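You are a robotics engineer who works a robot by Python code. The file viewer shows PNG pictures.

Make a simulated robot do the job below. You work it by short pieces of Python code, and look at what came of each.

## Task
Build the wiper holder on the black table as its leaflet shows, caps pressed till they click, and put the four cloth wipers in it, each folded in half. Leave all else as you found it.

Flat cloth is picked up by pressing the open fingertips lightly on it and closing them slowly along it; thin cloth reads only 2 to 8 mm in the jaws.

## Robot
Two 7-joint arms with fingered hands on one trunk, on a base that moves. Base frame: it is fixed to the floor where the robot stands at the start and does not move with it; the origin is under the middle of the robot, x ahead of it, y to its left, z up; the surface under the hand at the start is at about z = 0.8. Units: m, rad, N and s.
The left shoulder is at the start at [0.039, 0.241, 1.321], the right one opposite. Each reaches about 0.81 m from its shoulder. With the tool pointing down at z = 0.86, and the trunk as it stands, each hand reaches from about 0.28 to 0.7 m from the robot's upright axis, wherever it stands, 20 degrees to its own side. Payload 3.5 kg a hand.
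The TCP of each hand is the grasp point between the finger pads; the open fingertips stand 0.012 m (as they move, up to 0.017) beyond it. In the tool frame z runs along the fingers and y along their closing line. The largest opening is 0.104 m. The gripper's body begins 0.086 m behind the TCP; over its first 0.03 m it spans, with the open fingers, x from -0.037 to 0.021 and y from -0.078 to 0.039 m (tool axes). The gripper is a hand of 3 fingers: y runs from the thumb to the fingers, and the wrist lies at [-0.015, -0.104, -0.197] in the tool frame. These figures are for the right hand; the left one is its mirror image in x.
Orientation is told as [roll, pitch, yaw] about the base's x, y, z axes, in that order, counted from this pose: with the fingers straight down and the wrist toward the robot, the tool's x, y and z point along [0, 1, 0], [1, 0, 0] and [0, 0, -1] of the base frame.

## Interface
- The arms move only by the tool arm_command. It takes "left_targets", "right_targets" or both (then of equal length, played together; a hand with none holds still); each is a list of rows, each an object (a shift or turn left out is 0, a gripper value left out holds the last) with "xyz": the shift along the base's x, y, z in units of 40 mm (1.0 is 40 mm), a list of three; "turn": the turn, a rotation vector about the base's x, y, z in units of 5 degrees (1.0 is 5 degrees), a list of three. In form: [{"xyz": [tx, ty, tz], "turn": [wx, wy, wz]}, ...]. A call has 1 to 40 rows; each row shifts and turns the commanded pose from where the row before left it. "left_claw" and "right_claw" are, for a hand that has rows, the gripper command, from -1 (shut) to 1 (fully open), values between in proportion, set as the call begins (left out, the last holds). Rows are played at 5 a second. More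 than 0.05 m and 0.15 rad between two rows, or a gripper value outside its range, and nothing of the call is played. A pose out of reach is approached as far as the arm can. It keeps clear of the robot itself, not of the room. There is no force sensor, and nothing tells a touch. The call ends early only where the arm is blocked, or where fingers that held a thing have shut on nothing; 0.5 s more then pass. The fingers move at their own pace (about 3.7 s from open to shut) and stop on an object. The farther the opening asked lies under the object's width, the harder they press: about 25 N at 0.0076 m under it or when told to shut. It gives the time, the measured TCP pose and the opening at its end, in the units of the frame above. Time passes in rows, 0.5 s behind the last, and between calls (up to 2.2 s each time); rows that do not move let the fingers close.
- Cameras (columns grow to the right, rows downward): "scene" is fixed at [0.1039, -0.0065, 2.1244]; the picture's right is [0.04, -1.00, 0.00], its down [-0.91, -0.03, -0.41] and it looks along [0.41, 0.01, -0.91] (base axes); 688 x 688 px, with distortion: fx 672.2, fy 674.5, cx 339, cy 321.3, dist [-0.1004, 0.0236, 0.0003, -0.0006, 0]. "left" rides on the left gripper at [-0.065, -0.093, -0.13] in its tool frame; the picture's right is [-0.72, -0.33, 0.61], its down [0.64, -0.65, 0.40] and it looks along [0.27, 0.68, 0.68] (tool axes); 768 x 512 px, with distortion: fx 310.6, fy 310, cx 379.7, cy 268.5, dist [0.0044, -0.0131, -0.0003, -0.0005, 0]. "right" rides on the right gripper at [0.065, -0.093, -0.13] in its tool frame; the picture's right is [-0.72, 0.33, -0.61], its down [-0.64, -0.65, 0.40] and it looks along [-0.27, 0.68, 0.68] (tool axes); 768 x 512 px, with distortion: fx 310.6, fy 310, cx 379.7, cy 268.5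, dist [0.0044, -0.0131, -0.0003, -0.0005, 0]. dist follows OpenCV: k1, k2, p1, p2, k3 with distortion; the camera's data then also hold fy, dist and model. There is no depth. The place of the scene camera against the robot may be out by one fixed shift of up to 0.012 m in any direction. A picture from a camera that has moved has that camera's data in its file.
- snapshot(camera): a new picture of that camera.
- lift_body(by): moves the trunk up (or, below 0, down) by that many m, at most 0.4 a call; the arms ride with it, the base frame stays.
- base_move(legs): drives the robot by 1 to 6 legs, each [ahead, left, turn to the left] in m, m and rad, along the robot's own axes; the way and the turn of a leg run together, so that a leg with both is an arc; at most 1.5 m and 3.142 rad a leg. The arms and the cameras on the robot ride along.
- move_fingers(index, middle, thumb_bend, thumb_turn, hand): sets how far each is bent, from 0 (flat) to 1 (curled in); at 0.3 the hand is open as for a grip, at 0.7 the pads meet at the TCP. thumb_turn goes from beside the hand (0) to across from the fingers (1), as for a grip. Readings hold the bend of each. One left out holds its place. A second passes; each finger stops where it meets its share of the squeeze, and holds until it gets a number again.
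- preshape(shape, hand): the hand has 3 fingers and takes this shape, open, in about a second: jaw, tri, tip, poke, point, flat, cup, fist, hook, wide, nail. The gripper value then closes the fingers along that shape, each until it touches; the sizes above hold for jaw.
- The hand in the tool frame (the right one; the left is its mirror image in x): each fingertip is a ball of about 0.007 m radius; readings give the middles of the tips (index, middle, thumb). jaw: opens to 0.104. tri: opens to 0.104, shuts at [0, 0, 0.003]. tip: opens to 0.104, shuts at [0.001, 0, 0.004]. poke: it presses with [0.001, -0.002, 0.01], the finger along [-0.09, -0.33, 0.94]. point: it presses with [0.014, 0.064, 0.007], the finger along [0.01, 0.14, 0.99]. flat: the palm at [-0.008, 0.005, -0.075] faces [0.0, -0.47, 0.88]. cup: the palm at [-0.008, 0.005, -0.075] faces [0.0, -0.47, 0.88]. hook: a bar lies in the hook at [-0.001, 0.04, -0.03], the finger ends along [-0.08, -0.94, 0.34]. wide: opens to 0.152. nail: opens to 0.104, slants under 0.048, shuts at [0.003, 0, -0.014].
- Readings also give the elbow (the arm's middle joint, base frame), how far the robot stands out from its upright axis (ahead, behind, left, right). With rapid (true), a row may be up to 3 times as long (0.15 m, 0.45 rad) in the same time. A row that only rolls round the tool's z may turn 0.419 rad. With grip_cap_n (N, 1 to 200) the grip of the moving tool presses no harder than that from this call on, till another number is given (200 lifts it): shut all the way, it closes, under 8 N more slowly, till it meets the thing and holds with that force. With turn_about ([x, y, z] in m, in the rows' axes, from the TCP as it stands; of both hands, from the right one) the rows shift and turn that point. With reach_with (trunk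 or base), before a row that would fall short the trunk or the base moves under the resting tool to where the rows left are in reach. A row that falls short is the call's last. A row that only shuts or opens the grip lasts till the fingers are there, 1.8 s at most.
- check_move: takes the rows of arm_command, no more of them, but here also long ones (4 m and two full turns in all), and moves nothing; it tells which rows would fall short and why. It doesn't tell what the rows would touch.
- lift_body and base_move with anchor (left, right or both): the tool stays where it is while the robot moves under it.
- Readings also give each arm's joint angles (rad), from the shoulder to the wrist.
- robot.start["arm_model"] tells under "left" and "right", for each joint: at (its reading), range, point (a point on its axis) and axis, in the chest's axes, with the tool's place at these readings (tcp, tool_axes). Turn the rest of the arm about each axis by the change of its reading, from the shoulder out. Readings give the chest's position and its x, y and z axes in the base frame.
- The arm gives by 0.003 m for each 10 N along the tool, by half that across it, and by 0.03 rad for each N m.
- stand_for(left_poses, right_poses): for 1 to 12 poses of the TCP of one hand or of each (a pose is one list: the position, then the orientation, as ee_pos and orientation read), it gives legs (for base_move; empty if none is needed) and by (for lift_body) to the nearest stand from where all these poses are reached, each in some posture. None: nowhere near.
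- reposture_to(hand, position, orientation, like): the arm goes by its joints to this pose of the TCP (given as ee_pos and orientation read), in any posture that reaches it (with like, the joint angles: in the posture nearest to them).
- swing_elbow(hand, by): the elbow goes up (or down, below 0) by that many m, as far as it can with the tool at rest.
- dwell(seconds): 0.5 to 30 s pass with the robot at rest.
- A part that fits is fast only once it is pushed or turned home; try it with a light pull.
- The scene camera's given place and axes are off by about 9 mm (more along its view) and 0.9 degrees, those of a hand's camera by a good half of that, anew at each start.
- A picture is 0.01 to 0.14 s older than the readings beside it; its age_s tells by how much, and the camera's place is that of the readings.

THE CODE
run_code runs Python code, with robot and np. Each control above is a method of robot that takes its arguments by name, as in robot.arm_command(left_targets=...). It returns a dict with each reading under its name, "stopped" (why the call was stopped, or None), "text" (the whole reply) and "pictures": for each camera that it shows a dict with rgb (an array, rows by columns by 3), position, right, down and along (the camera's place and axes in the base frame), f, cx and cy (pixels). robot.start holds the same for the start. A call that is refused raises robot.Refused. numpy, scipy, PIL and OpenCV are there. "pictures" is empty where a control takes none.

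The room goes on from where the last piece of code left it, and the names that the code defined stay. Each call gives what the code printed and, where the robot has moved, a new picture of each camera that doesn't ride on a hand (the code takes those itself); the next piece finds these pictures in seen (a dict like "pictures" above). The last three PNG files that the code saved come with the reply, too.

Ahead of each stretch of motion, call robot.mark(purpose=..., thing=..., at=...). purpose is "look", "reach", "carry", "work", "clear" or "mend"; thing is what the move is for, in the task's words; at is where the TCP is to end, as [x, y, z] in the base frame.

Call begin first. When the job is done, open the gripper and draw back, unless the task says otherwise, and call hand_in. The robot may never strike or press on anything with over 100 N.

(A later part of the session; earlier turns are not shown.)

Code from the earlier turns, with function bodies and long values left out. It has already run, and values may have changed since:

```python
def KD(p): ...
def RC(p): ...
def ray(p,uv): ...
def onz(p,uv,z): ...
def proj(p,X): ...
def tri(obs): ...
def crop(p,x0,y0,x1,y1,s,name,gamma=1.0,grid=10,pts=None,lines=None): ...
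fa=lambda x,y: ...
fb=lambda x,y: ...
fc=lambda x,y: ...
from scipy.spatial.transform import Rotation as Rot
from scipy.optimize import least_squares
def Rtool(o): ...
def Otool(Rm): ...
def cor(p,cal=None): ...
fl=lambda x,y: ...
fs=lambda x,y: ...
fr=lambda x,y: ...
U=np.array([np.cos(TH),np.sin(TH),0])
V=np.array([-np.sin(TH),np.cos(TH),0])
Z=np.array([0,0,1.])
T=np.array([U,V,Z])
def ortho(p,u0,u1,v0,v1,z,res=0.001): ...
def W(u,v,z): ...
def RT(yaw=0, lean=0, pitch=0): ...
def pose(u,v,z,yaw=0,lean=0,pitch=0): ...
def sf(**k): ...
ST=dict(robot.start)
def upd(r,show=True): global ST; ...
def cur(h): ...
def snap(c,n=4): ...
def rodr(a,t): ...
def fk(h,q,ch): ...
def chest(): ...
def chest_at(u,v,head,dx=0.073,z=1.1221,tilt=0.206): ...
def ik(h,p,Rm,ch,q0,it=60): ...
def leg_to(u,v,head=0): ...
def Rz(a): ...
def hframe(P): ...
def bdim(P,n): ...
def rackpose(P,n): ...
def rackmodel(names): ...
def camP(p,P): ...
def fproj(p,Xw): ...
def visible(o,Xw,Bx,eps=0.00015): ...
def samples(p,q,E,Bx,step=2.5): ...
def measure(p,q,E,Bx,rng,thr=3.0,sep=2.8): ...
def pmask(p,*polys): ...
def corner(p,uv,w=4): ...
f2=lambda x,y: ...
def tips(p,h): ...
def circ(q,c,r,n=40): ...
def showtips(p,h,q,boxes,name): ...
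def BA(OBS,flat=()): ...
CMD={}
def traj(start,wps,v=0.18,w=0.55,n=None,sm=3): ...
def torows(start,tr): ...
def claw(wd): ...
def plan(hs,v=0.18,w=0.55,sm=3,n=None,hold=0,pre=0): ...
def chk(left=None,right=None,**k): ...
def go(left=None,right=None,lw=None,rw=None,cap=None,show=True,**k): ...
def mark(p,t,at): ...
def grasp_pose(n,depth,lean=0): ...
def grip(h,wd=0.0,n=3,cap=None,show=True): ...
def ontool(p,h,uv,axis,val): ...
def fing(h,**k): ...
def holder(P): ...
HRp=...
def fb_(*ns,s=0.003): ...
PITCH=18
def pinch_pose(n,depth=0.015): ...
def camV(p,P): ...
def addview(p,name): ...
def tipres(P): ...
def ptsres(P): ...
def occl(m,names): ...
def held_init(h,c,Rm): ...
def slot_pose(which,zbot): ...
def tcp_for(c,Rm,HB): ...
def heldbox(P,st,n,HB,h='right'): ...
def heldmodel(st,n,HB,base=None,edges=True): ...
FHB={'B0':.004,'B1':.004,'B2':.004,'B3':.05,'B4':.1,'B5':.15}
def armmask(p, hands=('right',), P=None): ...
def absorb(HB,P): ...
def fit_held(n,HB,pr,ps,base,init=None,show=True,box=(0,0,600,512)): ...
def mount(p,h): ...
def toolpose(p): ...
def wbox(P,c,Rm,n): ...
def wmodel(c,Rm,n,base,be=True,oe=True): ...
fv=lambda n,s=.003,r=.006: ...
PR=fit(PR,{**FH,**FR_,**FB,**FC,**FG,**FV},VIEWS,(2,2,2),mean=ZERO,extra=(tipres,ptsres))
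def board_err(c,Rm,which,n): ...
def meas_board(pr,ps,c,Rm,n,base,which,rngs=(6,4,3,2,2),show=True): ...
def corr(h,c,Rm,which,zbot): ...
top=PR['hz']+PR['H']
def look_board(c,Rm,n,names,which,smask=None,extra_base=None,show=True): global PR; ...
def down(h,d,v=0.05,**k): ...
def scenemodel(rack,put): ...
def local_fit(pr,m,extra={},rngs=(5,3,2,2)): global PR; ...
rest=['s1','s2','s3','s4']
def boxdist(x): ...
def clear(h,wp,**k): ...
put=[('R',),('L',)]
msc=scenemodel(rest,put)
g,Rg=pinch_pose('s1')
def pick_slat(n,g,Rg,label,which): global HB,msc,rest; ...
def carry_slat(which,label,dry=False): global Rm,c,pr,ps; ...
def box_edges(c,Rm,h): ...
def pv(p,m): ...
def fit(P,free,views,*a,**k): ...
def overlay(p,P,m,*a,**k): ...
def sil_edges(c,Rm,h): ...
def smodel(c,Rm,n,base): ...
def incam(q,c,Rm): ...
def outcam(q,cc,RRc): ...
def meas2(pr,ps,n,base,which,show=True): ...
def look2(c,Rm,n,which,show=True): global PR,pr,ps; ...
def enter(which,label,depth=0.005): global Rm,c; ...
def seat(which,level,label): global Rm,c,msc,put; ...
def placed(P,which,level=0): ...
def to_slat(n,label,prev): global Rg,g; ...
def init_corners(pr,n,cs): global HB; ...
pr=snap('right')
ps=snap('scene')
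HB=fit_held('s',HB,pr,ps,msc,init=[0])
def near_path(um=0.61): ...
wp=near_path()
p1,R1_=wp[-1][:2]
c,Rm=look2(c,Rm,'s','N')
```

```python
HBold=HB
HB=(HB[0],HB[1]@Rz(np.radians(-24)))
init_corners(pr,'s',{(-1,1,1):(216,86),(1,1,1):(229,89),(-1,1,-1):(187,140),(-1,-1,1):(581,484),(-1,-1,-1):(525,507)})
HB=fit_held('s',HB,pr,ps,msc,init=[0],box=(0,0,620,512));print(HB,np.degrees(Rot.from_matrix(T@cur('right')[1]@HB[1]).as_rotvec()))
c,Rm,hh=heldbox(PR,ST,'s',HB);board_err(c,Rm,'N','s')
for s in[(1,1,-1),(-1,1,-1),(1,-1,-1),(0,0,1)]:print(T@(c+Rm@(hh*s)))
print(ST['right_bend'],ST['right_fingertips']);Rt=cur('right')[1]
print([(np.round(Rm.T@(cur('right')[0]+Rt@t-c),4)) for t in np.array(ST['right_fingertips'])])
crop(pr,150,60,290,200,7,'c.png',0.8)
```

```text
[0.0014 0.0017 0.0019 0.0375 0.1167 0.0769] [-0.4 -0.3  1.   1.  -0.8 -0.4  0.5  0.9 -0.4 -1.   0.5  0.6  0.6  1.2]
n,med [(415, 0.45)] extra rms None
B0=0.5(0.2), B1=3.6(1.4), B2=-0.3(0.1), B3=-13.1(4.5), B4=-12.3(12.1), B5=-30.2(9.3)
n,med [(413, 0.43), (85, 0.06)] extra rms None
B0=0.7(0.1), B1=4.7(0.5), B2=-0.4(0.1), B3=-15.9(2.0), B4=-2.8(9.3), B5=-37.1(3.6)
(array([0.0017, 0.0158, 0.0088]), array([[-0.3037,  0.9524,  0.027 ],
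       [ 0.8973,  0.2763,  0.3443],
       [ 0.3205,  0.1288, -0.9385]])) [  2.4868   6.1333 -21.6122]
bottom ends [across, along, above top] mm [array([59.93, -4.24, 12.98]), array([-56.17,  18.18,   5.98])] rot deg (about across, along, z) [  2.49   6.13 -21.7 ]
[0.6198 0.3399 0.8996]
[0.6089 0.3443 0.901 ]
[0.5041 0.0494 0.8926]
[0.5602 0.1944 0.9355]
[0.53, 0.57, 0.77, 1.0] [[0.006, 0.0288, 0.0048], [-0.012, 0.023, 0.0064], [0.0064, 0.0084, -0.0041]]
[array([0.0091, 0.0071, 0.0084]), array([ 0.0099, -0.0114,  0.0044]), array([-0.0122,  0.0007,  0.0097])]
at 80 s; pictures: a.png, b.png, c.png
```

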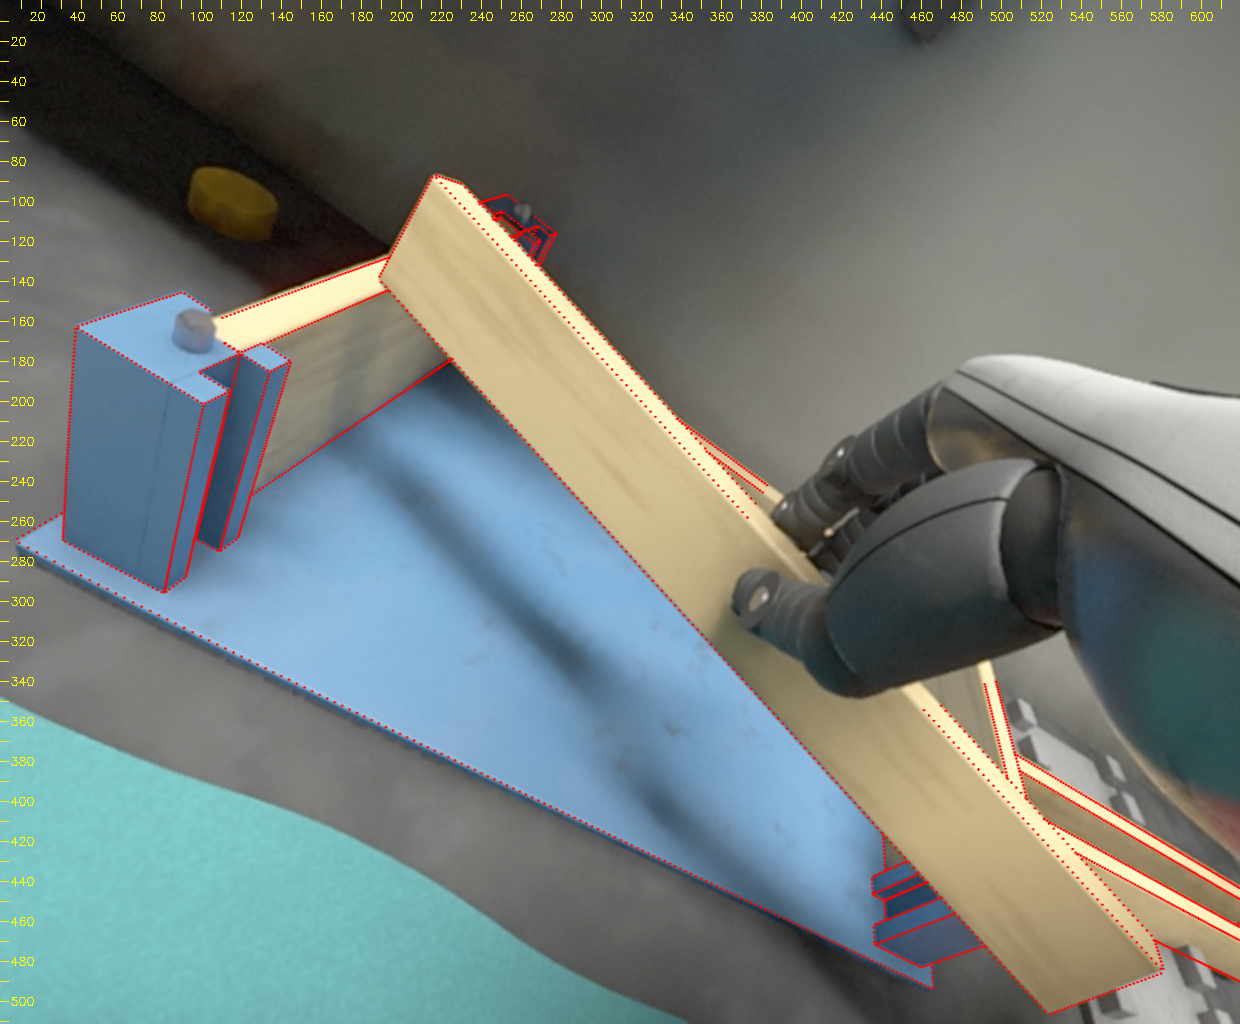

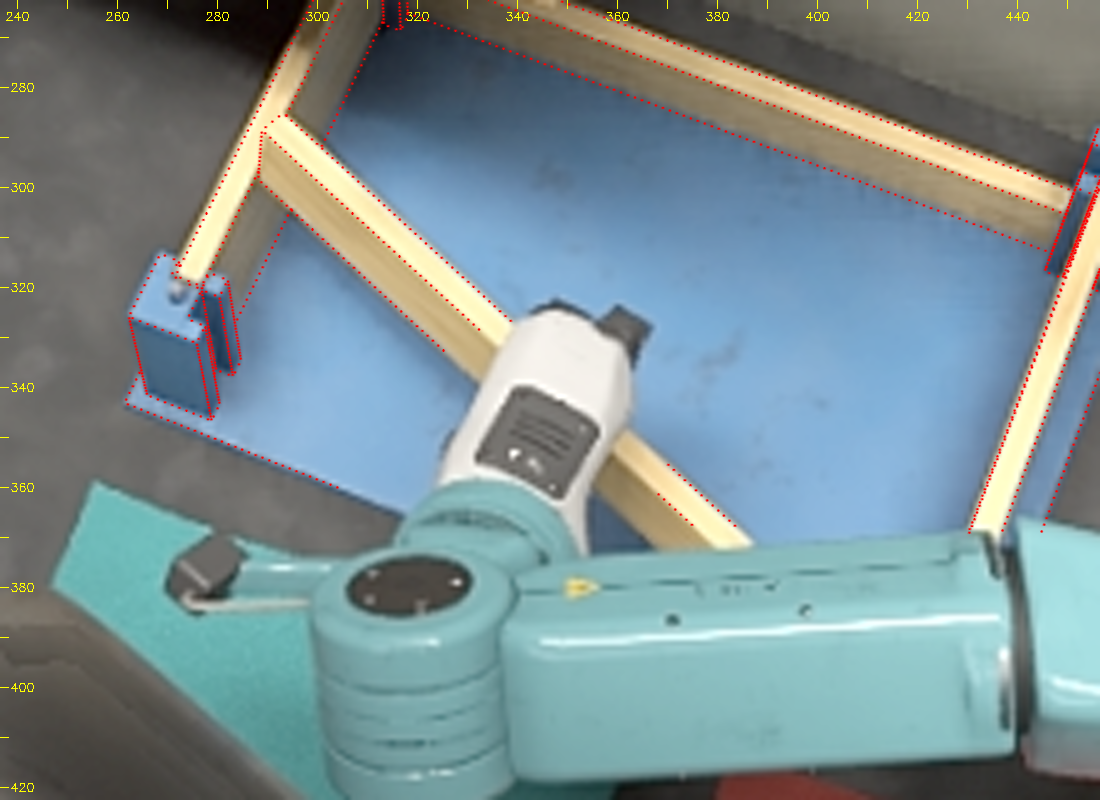

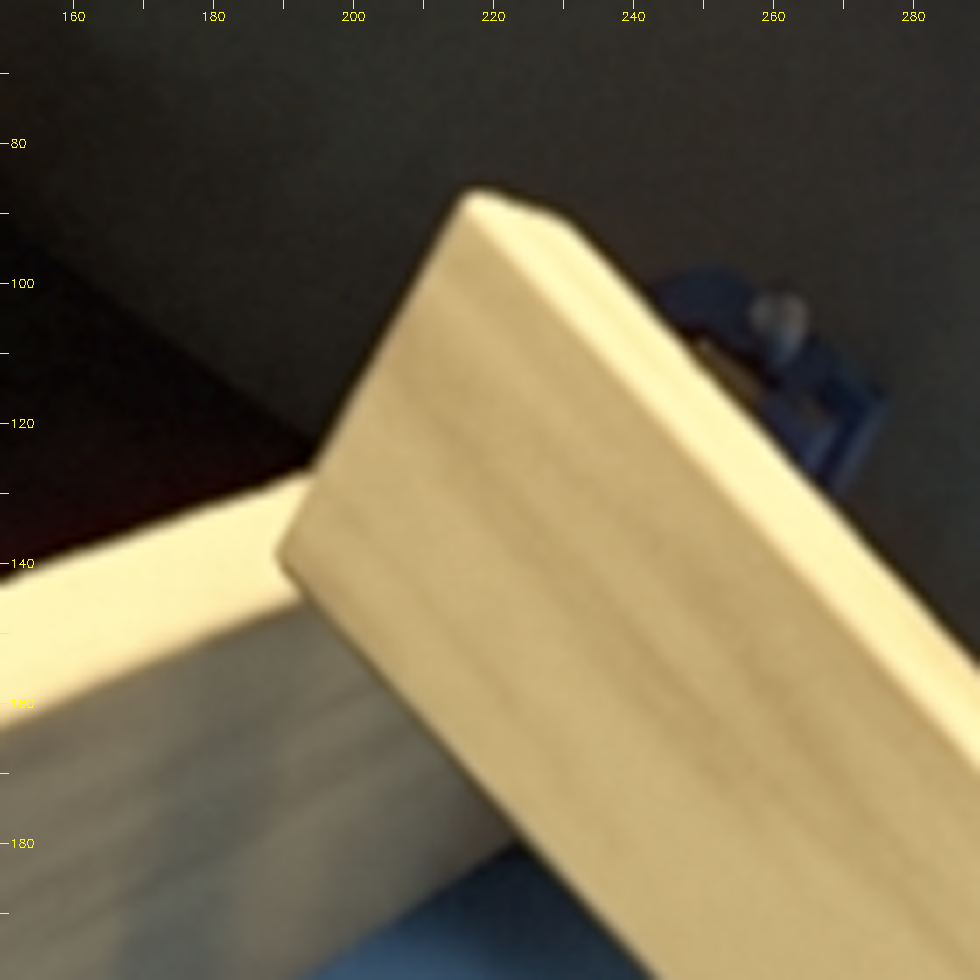

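```python
tg,(c2,R2_)=corr('right',c,Rm,'N',top+0.006)
wp=[(tg[0]+Z*0.006,tg[1]),(tg[0],tg[1],0.02)]
chk(right=wp+[(tg[0]-Z*0.088,tg[1])],w=0.16,sm=4)
mark('carry','long slat 2',tg[0])
go(right=wp,w=0.16,sm=4);print(ST['right_fingertips'])
c,Rm=look2(c2,R2_,'s','N')
```

```text
20 rows; ['every row is in reach']
right t 84.0 n 17 uvz [0.5385 0.1836 0.9153] err mm [-0.3  1.4 -0.7] rot err deg [-0.12 -0.07 -0.04] w 0.0076 el [ 0.47 -0.15  1.12] q [ 1.8   0.35 -1.81  2.34  0.44 -1.55  1.8 ]
[[0.006, 0.0288, 0.0048], [-0.012, 0.023, 0.0064], [0.0064, 0.0084, -0.0041]]
n,med [(568, 0.29)] extra rms None
V23x0=0.3(0.3), V23x1=1.4(0.4), V23x2=-0.2(0.3), V23x3=-0.9(0.8), V23x4=1.6(1.4), V23x5=-1.1(1.0)
hand+prior bottom ends [across, along, above top] mm [array([1.77, 1.89, 5.07]), array([-1.71,  1.92,  7.05])] rot deg (about across, along, z) [-0.36  0.61 -0.64]
joint free bottom ends [across, along, above top] mm [array([0.43, 0.8 , 5.7 ]), array([-0.47,  0.8 ,  6.55])] rot deg (about across, along, z) [-0.16  0.53 -0.17]
n,med [(304, 0.27), (133, 0.18)] extra rms None
B0=0.2(0.1), B1=-0.5(0.4), B2=0.7(0.1), B3=-0.7(1.4), B4=6.6(8.5), B5=-6.3(2.5)
joint+prior bottom ends [across, along, above top] mm [array([1.15, 1.4 , 5.33]), array([-1.07,  1.41,  6.83])] rot deg (about across, along, z) [-0.27  0.43 -0.41]
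at 84 s; pictures: scene, a.png, b.png
```

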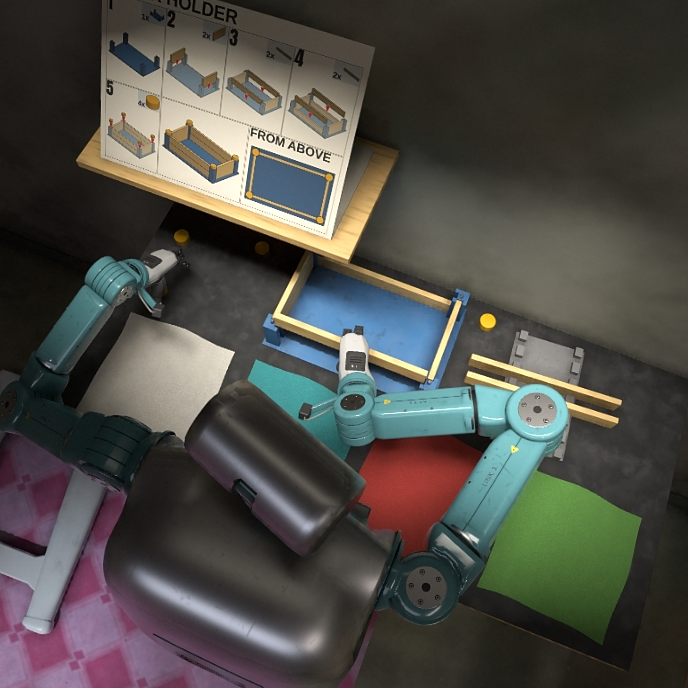

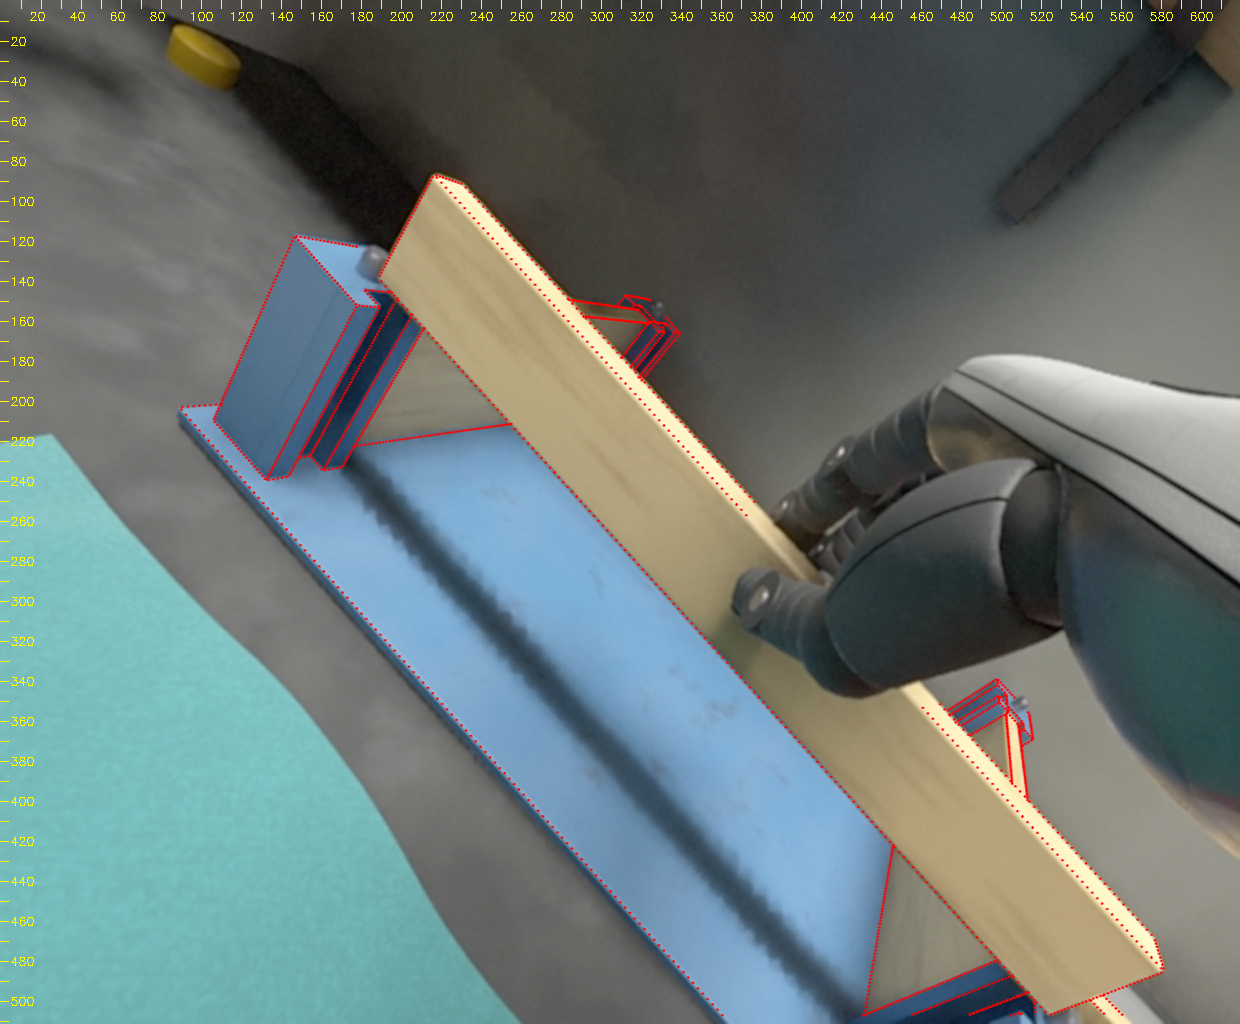

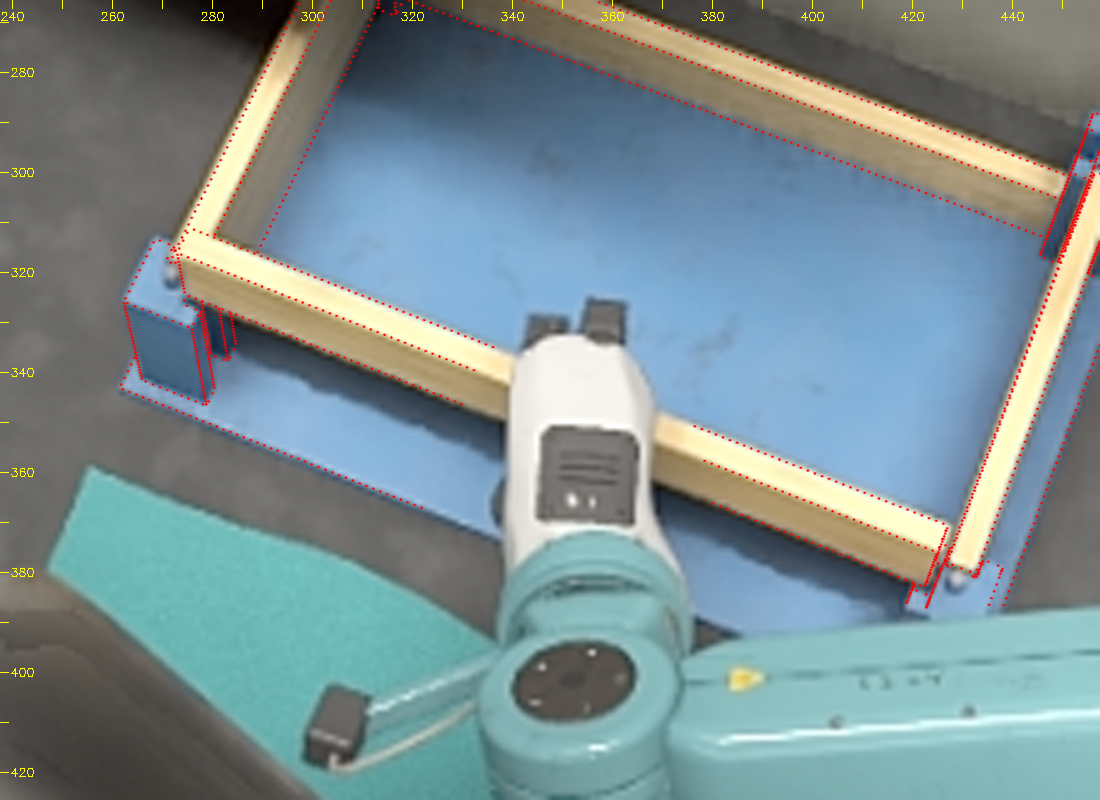

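```python
def rebase(n):
    # take the present joint fit as the pose in the hand
    global HB
    p0={k:v for k,v in pr.items() if k!='id'}
    c0,R0,_=heldbox(PR,pr['st'],n,HB);c0,R0=outcam(camV(pr,PR),*incam(camV(p0,PR),c0,R0))
    P=fit(PR,FHB,[(pr,smodel(c0,R0,n,msc)),(ps,wmodel(c0,R0,n,msc,oe=False))],(3,2,2),mean={k:0 for k in FHB})
    HB=absorb(HB,P);return wbox(P,c0,R0,n)[:2]
c,Rm=rebase('s');board_err(c,Rm,'N','s')
enter('N','long slat 2')
```

```text
n,med [(304, 0.25), (133, 0.07)] extra rms None
B0=0.2(0.1), B1=-1.2(0.5), B2=0.8(0.1), B3=1.3(1.7), B4=8.2(9.1), B5=-2.1(3.3)
bottom ends [across, along, above top] mm [array([0.43, 0.8 , 5.7 ]), array([-0.47,  0.8 ,  6.55])] rot deg (about across, along, z) [-0.16  0.52 -0.17]
right t 85.9 n 8 uvz [0.5378 0.1824 0.9043] err mm [-0.9  1.  -0.4] rot err deg [-0.03  0.05 -0.16] w 0.0076 el [ 0.47 -0.15  1.11] q [ 1.78  0.35 -1.84  2.34  0.39 -1.55  1.82]
[[0.006, 0.0288, 0.0048], [-0.012, 0.023, 0.0064], [0.0064, 0.0084, -0.0041]]
n,med [(677, 0.23)] extra rms None
V24x0=0.4(0.2), V24x1=1.2(0.4), V24x2=-0.4(0.3), V24x3=-1.1(0.7), V24x4=2.7(1.0), V24x5=-1.1(1.0)
hand+prior bottom ends [across, along, above top] mm [array([-0.36, -0.55, -5.25]), array([-0.68, -0.54, -4.91])] rot deg (about across, along, z) [-0.06  0.38 -0.06]
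joint free bottom ends [across, along, above top] mm [array([-0.2 , -0.48, -5.29]), array([-0.69, -0.48, -4.88])] rot deg (about across, along, z) [-0.07  0.1  -0.09]
n,med [(295, 0.27), (134, 0.09)] extra rms None
B0=0.1(0.1), B1=0.0(0.3), B2=0.0(0.1), B3=-2.0(1.3), B4=-1.0(8.8), B5=0.8(2.4)
joint+prior bottom ends [across, along, above top] mm [array([-0.26, -0.53, -5.26]), array([-0.66, -0.53, -4.9 ])] rot deg (about across, along, z) [-0.07  0.12 -0.07]
at 86 s; pictures: scene, a.png, b.png
```

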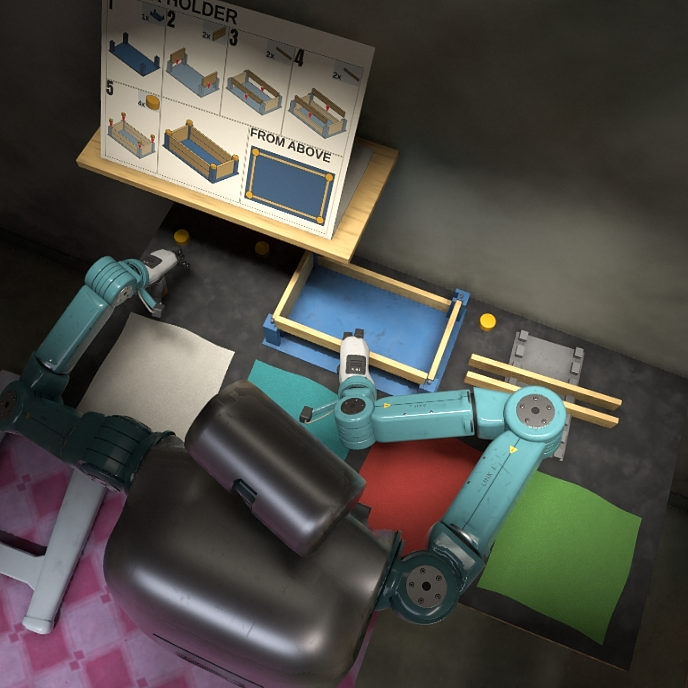

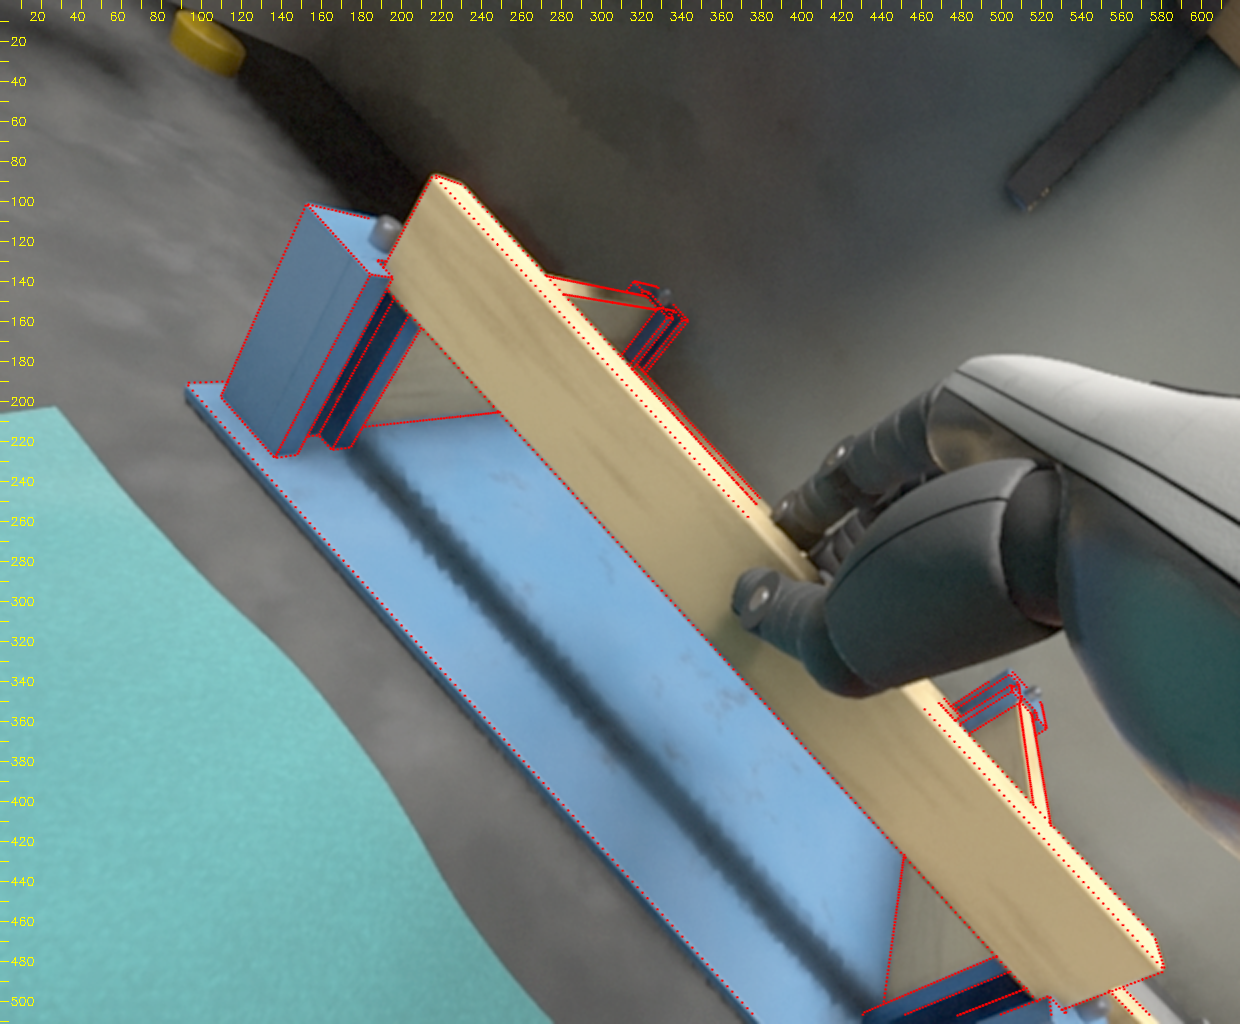

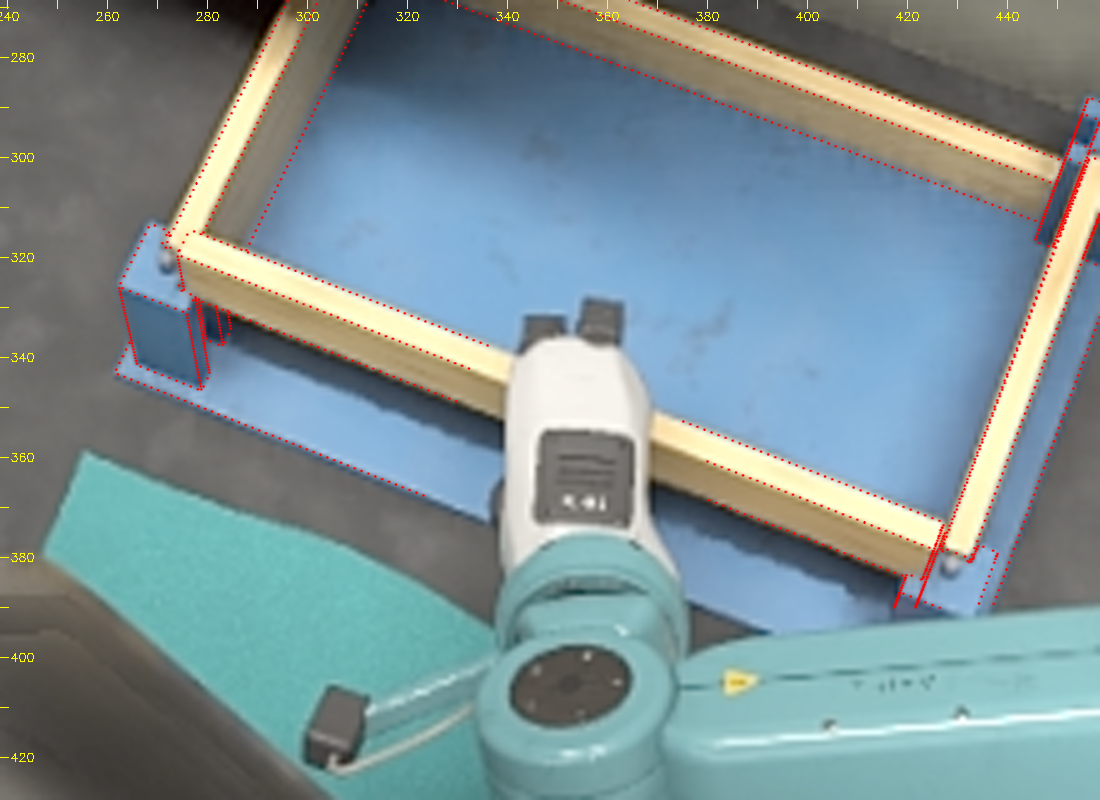

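```python
e=seat('N',0,'long slat 2');print(e);assert abs(e)<0.002
def to_slat(n,label,prev):
    global g,Rg
    p,Rt=CMD['right']
    g,Rg=pinch_pose(n);t=T@p;tg=T@g
    wp=[(p+Z*0.035,Rt,0.1),(W(max(.575,t[0]*.8+tg[0]*.2),t[1]-0.06,.928),Rt),(W(max(.615,t[0]*.25+tg[0]*.75),-.06,.928),Rg),(g+Z*0.06,Rg),(g+Z*0.024,Rg,0.1)]
    clear('right',wp);st,tr,a=plan({'right':wp});tx=robot.check_move(**a)['text'];assert tx.startswith('every'),tx
    mark('clear',prev,p+Z*0.04)
    fing('right',index=0.5,middle=0.5,thumb_bend=0.71)
    mark('reach',label,g)
    go(right=wp);print(ST['right_fingertips'],ST['right_bend'])
    pr=snap('right');pmask(pr,HRp)
    e=local_fit(pr,msc,fb_(n,s=0.0005));overlay(pr,PR,msc,(0,0,620,512),2,'a.png',0.6)
    g2,_=pinch_pose(n);print(T@(g2-e),T@g);g=g2-e+V*0.000+U*0.0008
to_slat('s3','long slat 3','long slat 2')
```

```text
right t 88.1 n 9 uvz [0.5378 0.1834 0.8288] err mm [-1.1  1.7  0.2] rot err deg [ 0.   -0.06  0.24] w 0.0076 el [ 0.47 -0.14  1.06] q [ 1.64  0.32 -2.    2.23  0.15 -1.49  1.88]
[[0.006, 0.0288, 0.0048], [-0.012, 0.023, 0.0064], [0.0064, 0.0084, -0.0041]]
n,med [(979, 0.38)] extra rms None
V25x0=0.4(0.1), V25x1=0.9(0.3), V25x2=-0.7(0.2), V25x3=-0.8(0.7), V25x4=1.7(1.1), V25x5=-0.3(1.0)
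0.0001868241724755082
right shelf clearance 0.169 at 4 wall 0.15 ik 0.0 wrist end [ 0.4566 -0.2251  1.0107] q [ 1.91  1.47 -2.1   2.11  0.4  -0.59  1.26]
right t 89.3 bend [0.5, 0.5, 0.72, 1.0] tips [[0.0062, 0.0334, 0.0044], [-0.0107, 0.033, 0.0042], [-0.0002, -0.006, 0.002]] w 0.0241 uvz [0.5378 0.1834 0.8287] None
right t 93.3 n 18 uvz [ 0.6146 -0.1973  0.8551] err mm [-0.9  1.4 -0.3] rot err deg [ 0.25 -0.38  0.27] w 0.0244 el [ 0.23 -0.36  1.11] q [ 1.84  1.47 -2.03  2.11  0.38 -0.58  1.26]
[[0.0062, 0.0334, 0.0044], [-0.0107, 0.033, 0.0042], [-0.0002, -0.006, 0.002]] [0.5, 0.5, 0.71, 1.0]
n,med [(825, 0.35)] extra rms None
V26x0=0.1(0.2), V26x1=0.8(0.5), V26x2=-1.1(0.4), V26x3=-0.9(1.2), V26x4=-0.0(1.3), V26x5=-1.5(1.2), s3du=-0.6(0.3), s3dv=-0.5(0.2), s3roll=-30.5(8.3)
[ 0.6146 -0.2     0.8324] [ 0.6154 -0.1987  0.8314]
at 93 s; pictures: scene, b.png, a.png
```

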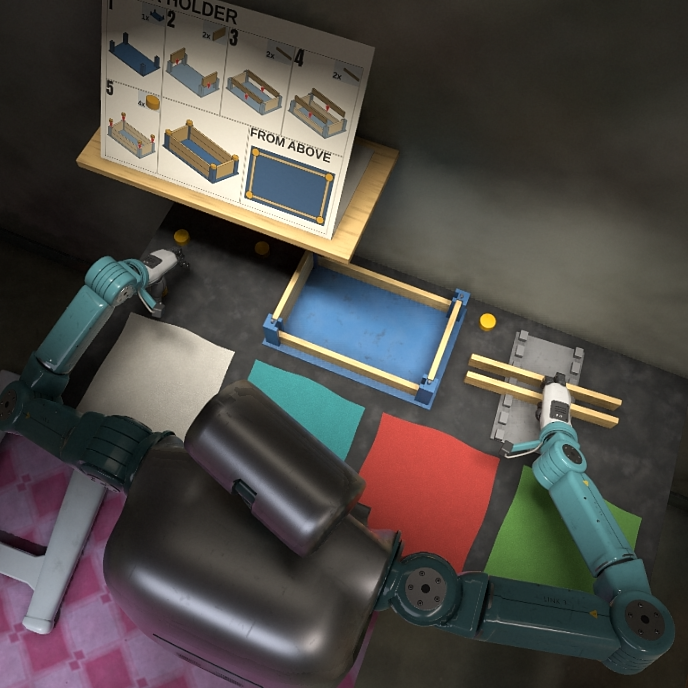

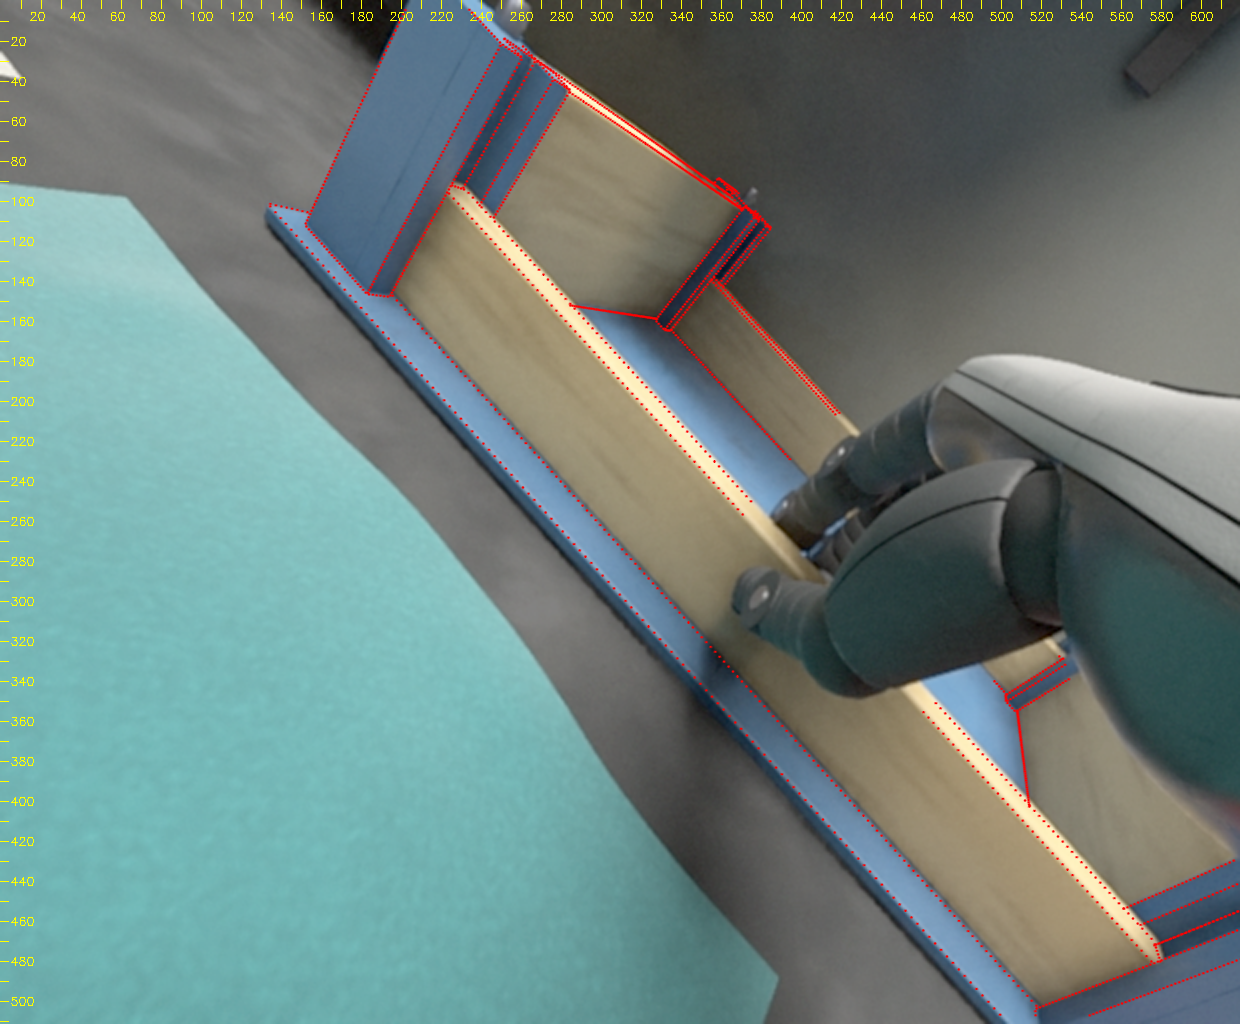

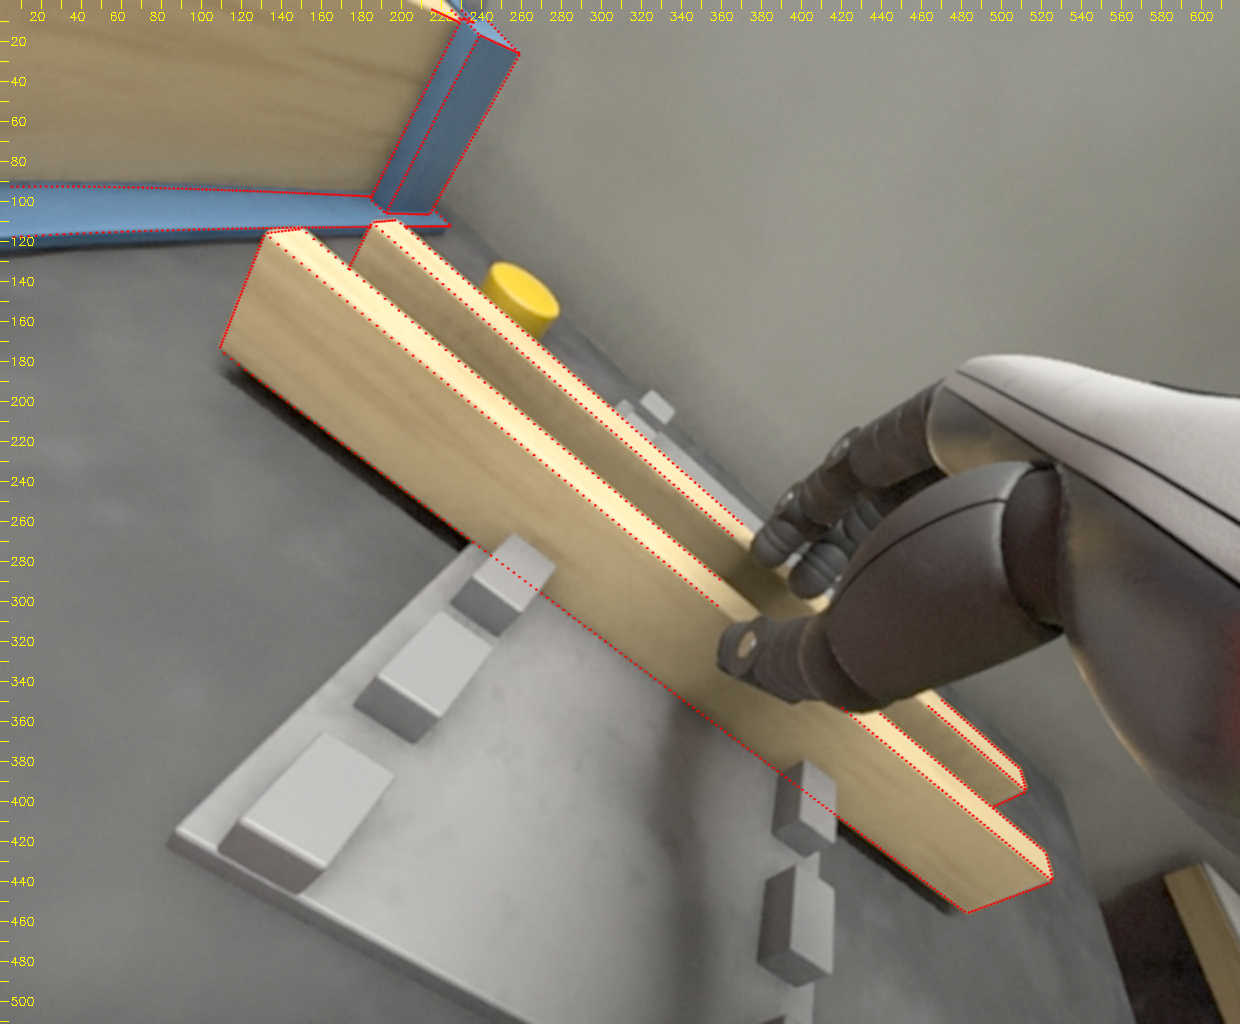

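```python
def search_held(n,HB0,pr,base,yaws,tilts):
    best=None;m=heldmodel(pr['st'],n,HB0,base,False);q=camV(pr,PR);fr={'B0':.001,'B1':.002,'B2':.001,'B3':.1,'B4':.05,'B5':.3}
    for y in yaws:
        for t in tilts:
            P=fit({**PR,'B5':y,'B3':t},fr,[(pr,m)],(10,6,3,2),mean={k:0 for k in FHB},verbose=False)
            E,Bx=m(P);ids,ts,uv,nn,w=measure(pr,q,E,Bx,2);E=np.array(E);u,_=fproj(q,E[ids,0]*(1-ts)+E[ids,1]*ts)
            sc=(w*(np.abs(((u-uv)*nn).sum(1))<0.8)).sum()
            if best is None or sc>best[0]:best=(sc,P)
    print('score',best[0],[round(best[1]['B'+str(k)],4) for k in range(6)]);return absorb(HB0,best[1])
def pick_slat(n,g,Rg,label,which,nums=(0.575,0.575,0.78)):
    global HB,rest,msc,pr,ps
    mark('reach',label,g)
    go(right=[(g,Rg)],v=0.05)
    assert abs((cur('right')[0]-g)[2])<0.002
    fing('right',index=nums[0],middle=nums[1],thumb_bend=nums[2])
    c,_,_=rackpose(PR,n);HB=held_init('right',c,T.T@Rz(PR['ryaw']))
    p1,R1_=tcp_for(*slot_pose(which,top+0.005),HB)
    mark('carry',label,p1)
    go(right=[(g+Z*0.02,Rg,0.05),(g+Z*0.112,Rg,0.14)]);print(ST['right_fingertips'],ST['right_bend'])
    rest=[x for x in rest if x!=n];msc=scenemodel(rest,put)
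    pr=snap('right');pmask(pr,HRp);ps=snap('scene')
    HB=search_held('s',HB,pr,msc,np.arange(-.32,.17,.06),[-.08,-.04,0,.04])
    HB=fit_held('s',HB,pr,ps,msc,init=[0],box=(0,0,620,512));print(HB,np.degrees(Rot.from_matrix(T@cur('right')[1]@HB[1]).as_rotvec()))
pick_slat('s3',g,Rg,'long slat 3','F')
```

```text
right t 94.6 n 5 uvz [ 0.614  -0.1991  0.832 ] err mm [-1.3  0.9 -0.4] rot err deg [ 0.25 -0.38  0.27] w 0.0244 el [ 0.24 -0.36  1.1 ] q [ 1.76  1.45 -2.03  2.07  0.24 -0.55  1.38]
right t 95.9 bend [0.54, 0.55, 0.76, 1.0] tips [[0.0057, 0.0267, 0.0047], [-0.0106, 0.0269, 0.0046], [0.0027, 0.0063, -0.0024]] w 0.0069 uvz [ 0.6143 -0.1988  0.8322] None
right t 97.8 n 8 uvz [ 0.6137 -0.1989  0.9447] err mm [-1.6  1.1  0.3] rot err deg [ 0.18 -0.27  0.03] w 0.0076 el [ 0.21 -0.37  1.12] q [ 1.97  1.55 -1.84  2.18  0.84 -0.75  0.89]
[[0.0063, 0.0288, 0.0052], [-0.0109, 0.0239, 0.0044], [0.0047, 0.0069, -0.0032]] [0.53, 0.56, 0.76, 1.0]
score 381.13013059847236 [np.float64(0.0011), np.float64(0.0008), np.float64(0.0019), np.float64(0.0354), np.float64(-0.0192), np.float64(-0.2344)]
n,med [(413, 0.22)] extra rms None
B0=0.2(0.3), B1=1.3(1.3), B2=-0.1(0.2), B3=-4.6(4.5), B4=-1.9(10.3), B5=-8.5(8.4)
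n,med [(414, 0.3), (117, 0.08)] extra rms None
B0=0.2(0.2), B1=1.1(0.5), B2=-0.1(0.1), B3=-3.7(2.0), B4=14.8(9.7), B5=-6.8(3.4)
(array([0.0022, 0.0162, 0.0091]), array([[-0.2461,  0.9688, -0.0289],
       [ 0.92  ,  0.2429,  0.3077],
       [ 0.3051,  0.0491, -0.9511]])) [  1.8549  -0.056  -10.1579]
at 98 s; pictures: scene, a.png, b.png
```

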